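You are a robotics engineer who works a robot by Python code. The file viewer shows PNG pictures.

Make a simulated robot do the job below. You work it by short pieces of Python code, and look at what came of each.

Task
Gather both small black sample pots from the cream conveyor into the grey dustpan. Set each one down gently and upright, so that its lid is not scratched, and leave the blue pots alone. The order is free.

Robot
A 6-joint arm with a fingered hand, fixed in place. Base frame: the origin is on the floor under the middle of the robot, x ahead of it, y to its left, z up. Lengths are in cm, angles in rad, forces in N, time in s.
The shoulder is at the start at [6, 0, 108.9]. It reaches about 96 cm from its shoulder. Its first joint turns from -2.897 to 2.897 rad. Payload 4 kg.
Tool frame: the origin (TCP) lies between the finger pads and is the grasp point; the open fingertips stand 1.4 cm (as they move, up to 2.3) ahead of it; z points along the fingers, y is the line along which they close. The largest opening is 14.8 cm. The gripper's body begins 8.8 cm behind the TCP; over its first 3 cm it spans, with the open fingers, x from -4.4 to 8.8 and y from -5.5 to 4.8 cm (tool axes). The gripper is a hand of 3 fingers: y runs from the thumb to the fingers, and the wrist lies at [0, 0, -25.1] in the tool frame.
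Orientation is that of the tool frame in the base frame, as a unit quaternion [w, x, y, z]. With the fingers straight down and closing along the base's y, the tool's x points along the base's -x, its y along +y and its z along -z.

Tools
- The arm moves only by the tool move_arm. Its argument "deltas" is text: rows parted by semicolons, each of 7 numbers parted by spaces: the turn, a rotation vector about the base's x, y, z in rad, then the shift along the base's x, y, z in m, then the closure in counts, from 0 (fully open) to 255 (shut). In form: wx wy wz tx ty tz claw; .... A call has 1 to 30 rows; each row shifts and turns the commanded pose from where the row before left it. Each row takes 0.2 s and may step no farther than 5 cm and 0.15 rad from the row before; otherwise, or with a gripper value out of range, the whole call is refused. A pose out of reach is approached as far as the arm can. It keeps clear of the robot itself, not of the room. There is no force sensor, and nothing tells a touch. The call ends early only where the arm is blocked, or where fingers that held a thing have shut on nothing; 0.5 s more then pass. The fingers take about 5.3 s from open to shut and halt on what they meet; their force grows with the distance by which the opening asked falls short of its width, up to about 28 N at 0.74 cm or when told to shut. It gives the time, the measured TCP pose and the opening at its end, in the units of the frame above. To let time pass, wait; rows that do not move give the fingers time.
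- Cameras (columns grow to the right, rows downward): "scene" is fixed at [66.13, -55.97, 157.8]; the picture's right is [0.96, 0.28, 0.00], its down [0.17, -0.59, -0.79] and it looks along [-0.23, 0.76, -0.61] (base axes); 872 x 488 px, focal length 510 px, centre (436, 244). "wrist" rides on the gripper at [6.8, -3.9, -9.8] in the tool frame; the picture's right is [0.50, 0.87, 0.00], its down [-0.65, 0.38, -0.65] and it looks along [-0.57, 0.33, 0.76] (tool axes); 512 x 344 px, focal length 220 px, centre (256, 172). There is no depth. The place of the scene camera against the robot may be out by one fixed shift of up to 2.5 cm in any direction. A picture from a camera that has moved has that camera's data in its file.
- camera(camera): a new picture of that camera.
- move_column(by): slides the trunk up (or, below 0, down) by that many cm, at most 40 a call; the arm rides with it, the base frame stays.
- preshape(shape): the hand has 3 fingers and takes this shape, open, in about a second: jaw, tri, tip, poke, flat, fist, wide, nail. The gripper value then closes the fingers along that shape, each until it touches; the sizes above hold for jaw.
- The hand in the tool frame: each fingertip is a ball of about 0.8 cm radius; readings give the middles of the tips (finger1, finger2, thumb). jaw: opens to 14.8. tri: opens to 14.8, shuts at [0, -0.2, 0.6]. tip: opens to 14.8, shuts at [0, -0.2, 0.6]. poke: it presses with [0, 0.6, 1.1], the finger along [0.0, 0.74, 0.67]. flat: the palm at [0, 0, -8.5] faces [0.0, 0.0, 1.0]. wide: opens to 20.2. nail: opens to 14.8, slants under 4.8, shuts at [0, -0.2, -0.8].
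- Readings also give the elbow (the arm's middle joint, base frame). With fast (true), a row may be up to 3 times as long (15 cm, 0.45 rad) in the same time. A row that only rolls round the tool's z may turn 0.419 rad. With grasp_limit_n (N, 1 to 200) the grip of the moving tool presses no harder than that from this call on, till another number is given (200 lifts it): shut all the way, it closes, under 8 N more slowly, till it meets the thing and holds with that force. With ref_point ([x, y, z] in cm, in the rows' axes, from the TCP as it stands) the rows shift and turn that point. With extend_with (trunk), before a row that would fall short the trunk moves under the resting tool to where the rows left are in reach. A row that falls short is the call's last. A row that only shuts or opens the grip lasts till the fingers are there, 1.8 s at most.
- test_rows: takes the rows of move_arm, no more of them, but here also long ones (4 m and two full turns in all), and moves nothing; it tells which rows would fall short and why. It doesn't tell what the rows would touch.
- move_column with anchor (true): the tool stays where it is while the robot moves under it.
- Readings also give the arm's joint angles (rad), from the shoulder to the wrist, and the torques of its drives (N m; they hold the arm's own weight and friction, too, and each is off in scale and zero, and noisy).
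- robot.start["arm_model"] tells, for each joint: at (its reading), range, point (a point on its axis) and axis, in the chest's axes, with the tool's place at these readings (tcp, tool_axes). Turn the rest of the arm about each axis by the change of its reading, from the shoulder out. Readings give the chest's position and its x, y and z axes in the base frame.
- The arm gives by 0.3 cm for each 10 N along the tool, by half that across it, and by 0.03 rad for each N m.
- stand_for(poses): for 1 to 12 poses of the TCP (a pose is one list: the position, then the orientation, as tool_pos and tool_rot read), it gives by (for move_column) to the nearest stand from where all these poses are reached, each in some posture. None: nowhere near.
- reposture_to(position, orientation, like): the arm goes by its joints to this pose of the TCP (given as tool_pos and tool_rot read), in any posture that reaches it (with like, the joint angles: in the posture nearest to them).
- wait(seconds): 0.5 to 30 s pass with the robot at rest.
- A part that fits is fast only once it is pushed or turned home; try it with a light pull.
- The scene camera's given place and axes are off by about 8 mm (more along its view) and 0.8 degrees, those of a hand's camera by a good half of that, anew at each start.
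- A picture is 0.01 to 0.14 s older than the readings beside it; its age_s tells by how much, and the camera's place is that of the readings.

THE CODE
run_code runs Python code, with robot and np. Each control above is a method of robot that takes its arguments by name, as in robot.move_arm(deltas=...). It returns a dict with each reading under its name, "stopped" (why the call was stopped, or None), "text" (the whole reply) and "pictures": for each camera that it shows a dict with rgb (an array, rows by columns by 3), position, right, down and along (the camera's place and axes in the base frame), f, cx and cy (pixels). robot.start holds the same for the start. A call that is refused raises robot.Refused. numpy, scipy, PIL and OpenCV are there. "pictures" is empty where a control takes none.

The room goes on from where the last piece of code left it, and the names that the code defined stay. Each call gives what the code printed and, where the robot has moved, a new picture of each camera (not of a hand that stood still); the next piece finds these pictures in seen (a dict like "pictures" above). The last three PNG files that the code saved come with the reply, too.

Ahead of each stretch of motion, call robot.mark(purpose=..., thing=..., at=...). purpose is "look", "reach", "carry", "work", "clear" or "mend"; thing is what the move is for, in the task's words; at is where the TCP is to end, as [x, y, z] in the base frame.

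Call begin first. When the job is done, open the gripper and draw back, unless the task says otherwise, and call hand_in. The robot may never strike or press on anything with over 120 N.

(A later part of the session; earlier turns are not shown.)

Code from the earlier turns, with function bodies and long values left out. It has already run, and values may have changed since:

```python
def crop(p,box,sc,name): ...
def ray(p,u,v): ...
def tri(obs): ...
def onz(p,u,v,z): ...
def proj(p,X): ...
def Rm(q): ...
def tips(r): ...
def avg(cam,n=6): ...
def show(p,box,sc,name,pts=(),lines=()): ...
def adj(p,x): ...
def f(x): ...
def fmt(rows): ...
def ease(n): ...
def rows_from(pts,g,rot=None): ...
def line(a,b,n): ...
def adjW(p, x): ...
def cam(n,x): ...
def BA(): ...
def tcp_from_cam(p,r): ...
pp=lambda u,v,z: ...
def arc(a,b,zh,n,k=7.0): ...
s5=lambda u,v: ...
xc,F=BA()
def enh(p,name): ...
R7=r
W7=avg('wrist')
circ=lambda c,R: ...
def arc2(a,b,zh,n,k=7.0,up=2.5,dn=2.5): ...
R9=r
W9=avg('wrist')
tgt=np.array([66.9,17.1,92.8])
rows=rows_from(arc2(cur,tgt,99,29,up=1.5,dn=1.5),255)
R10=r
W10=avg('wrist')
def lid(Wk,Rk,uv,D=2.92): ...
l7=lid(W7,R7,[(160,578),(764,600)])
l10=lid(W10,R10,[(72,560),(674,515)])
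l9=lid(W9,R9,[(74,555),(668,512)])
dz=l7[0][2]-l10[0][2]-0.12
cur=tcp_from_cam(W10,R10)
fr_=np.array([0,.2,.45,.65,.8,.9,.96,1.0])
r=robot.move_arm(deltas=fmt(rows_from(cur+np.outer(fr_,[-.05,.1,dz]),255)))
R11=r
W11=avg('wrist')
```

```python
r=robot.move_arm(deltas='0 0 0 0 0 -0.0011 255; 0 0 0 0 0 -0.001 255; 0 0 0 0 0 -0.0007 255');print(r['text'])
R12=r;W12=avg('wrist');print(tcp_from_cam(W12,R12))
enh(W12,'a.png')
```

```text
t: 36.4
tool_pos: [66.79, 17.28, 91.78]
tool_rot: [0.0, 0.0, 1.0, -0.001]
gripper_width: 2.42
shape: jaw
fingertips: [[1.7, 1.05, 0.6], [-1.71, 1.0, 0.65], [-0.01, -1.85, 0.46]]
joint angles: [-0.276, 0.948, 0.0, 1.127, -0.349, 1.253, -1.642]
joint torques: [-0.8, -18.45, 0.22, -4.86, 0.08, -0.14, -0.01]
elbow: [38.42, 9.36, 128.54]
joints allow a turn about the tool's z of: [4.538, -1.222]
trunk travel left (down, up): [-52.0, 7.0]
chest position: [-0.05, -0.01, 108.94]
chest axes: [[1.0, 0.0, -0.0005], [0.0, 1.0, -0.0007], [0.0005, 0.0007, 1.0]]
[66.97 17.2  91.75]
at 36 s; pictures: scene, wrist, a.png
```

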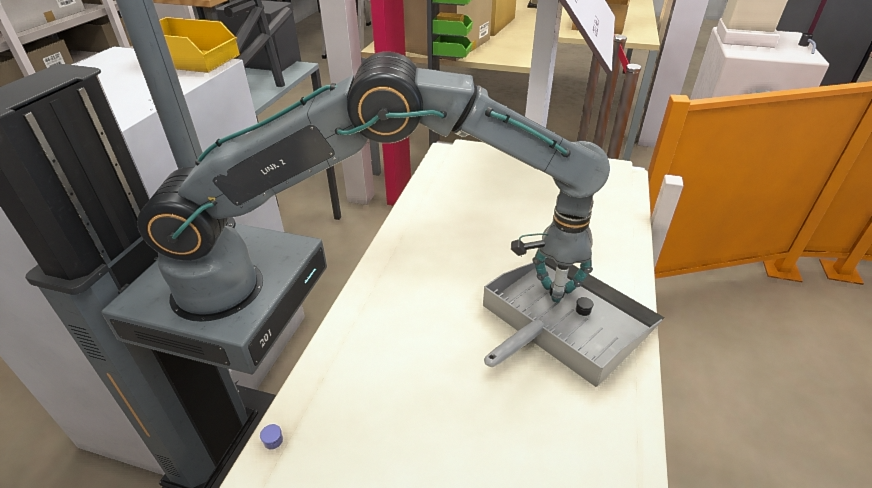

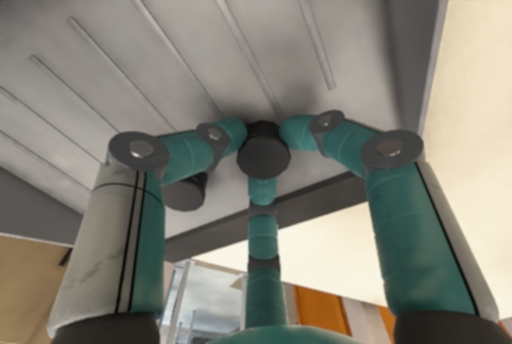

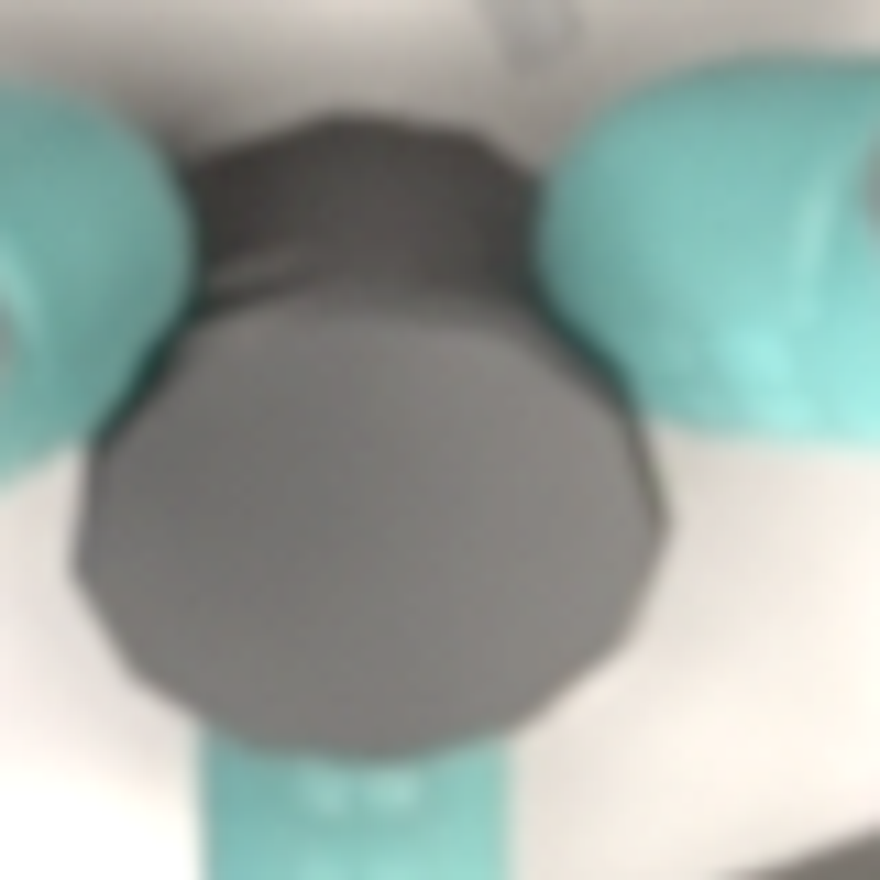

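```python
cur=tcp_from_cam(W12,R12)
e=ease(12)
path=cur+np.c_[-8*np.clip((e-.35)/.65,0,1)**2,4*np.clip((e-.35)/.65,0,1)**2,16*e]
rows=[[0,0,0,0,0,0,172]]+rows_from(path,[172]*4+list(np.linspace(165,110,8)))
t=robot.test_rows(deltas=fmt(rows))['text'];print(t);assert t.startswith('every row')
robot.mark(purpose='clear',thing='second small black sample pot',at=path[-1].tolist())
r=robot.move_arm(deltas=fmt(rows));print(r['text'])
S13=avg('scene');W13=avg('wrist')
show(S13,(470,220,680,400),5,'a.png')
show(W13,(0,0,512,344),2,'b.png')
```

```text
every row is in reach
fingertips at the last pose, as now bent (base frame): [[57.2, 22.3, 106.9], [60.6, 22.3, 106.9], [58.9, 19.4, 107.0]]
t: 41.2
tool_pos: [58.83, 21.25, 107.5]
tool_rot: [-0.001, 0.0, 1.0, -0.001]
gripper_width: 8.32
shape: jaw
fingertips: [[4.31, 2.5, 0.61], [-4.27, 2.53, 0.57], [-0.05, -5.04, 0.45]]
joint angles: [-0.382, 0.625, 0.0, 1.25, -0.44, 1.504, -1.627]
joint torques: [-0.47, -18.93, 0.35, -6.86, -0.05, 0.06, -0.09]
elbow: [30.09, 9.8, 138.57]
joints allow a turn about the tool's z of: [4.538, -1.396]
trunk travel left (down, up): [-52.0, 7.0]
chest position: [-0.04, 0.01, 108.93]
chest axes: [[1.0, 0.0, -0.0006], [0.0, 1.0, -0.0008], [0.0006, 0.0008, 1.0]]
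at 41 s; pictures: scene, wrist, a.png, b.png
```

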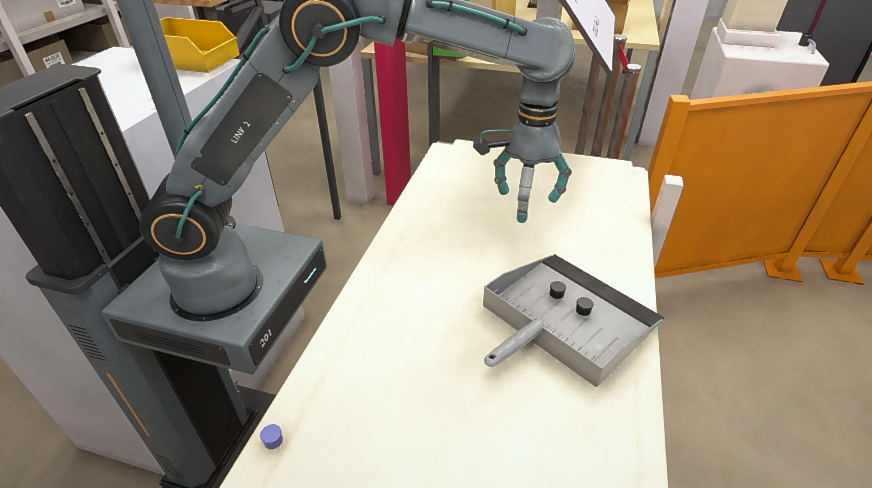

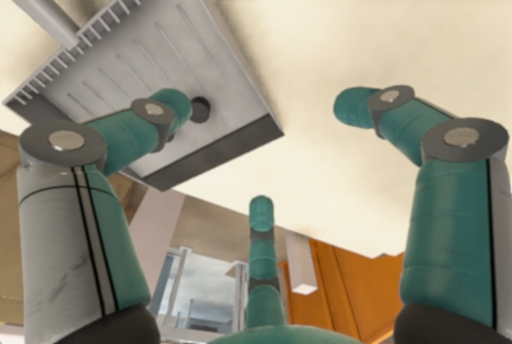

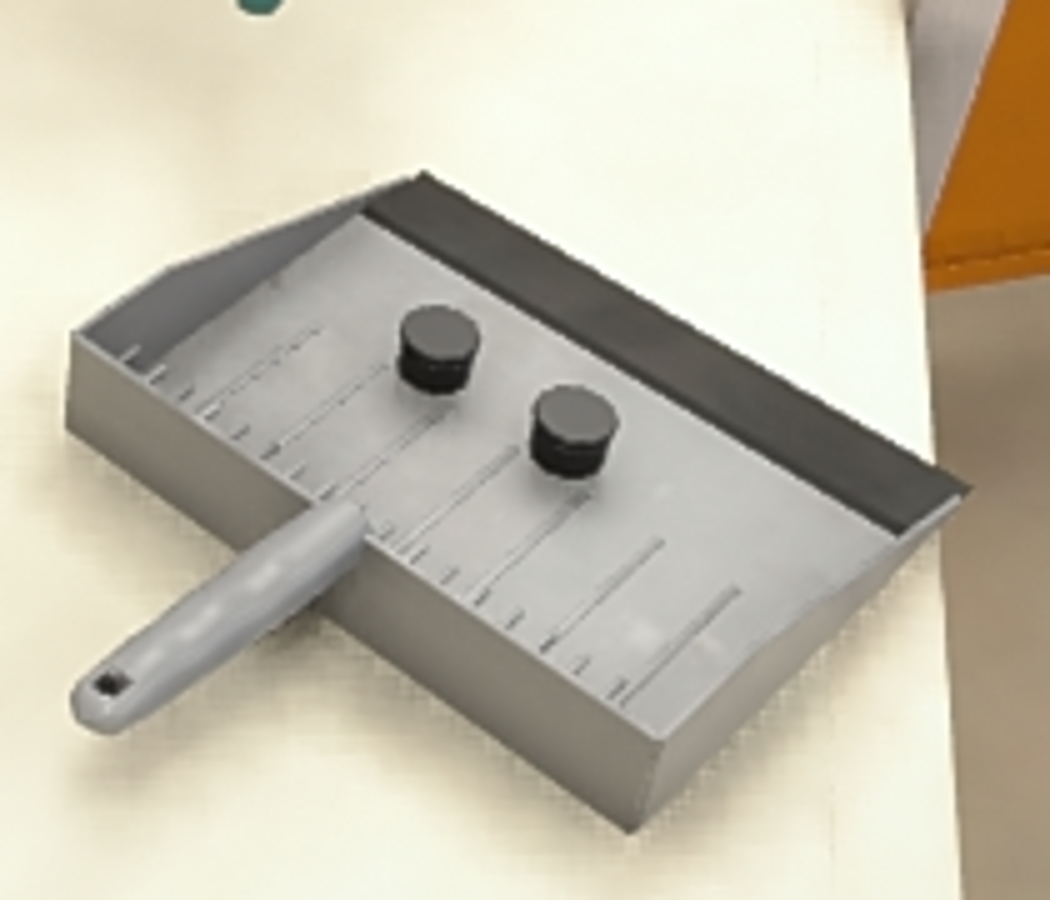

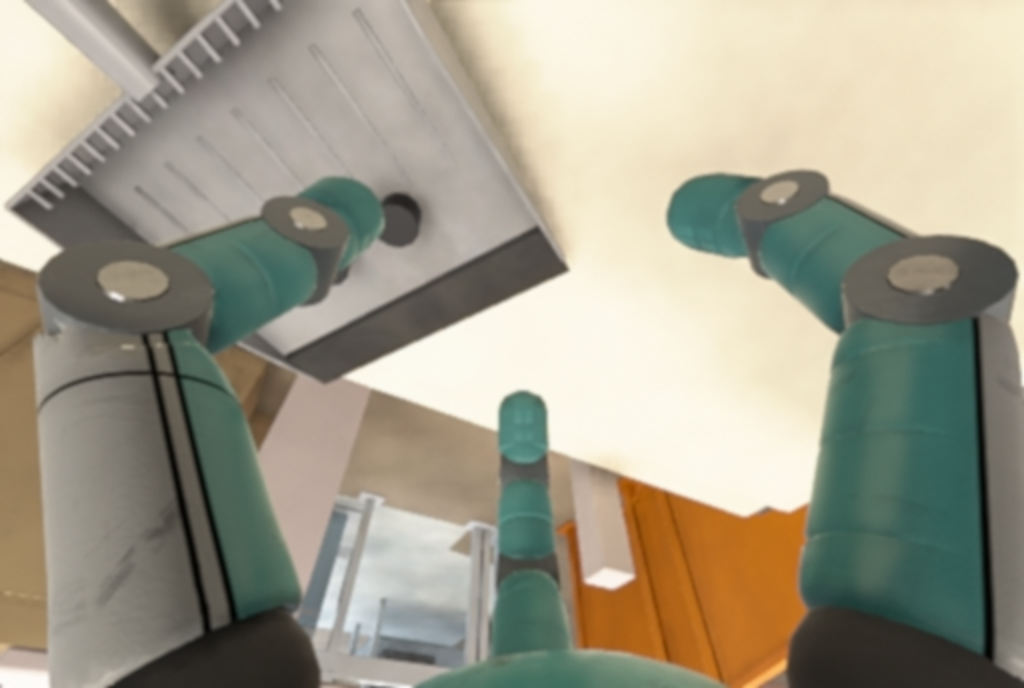

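Request:
hand_in()

```text
Handed in.
```

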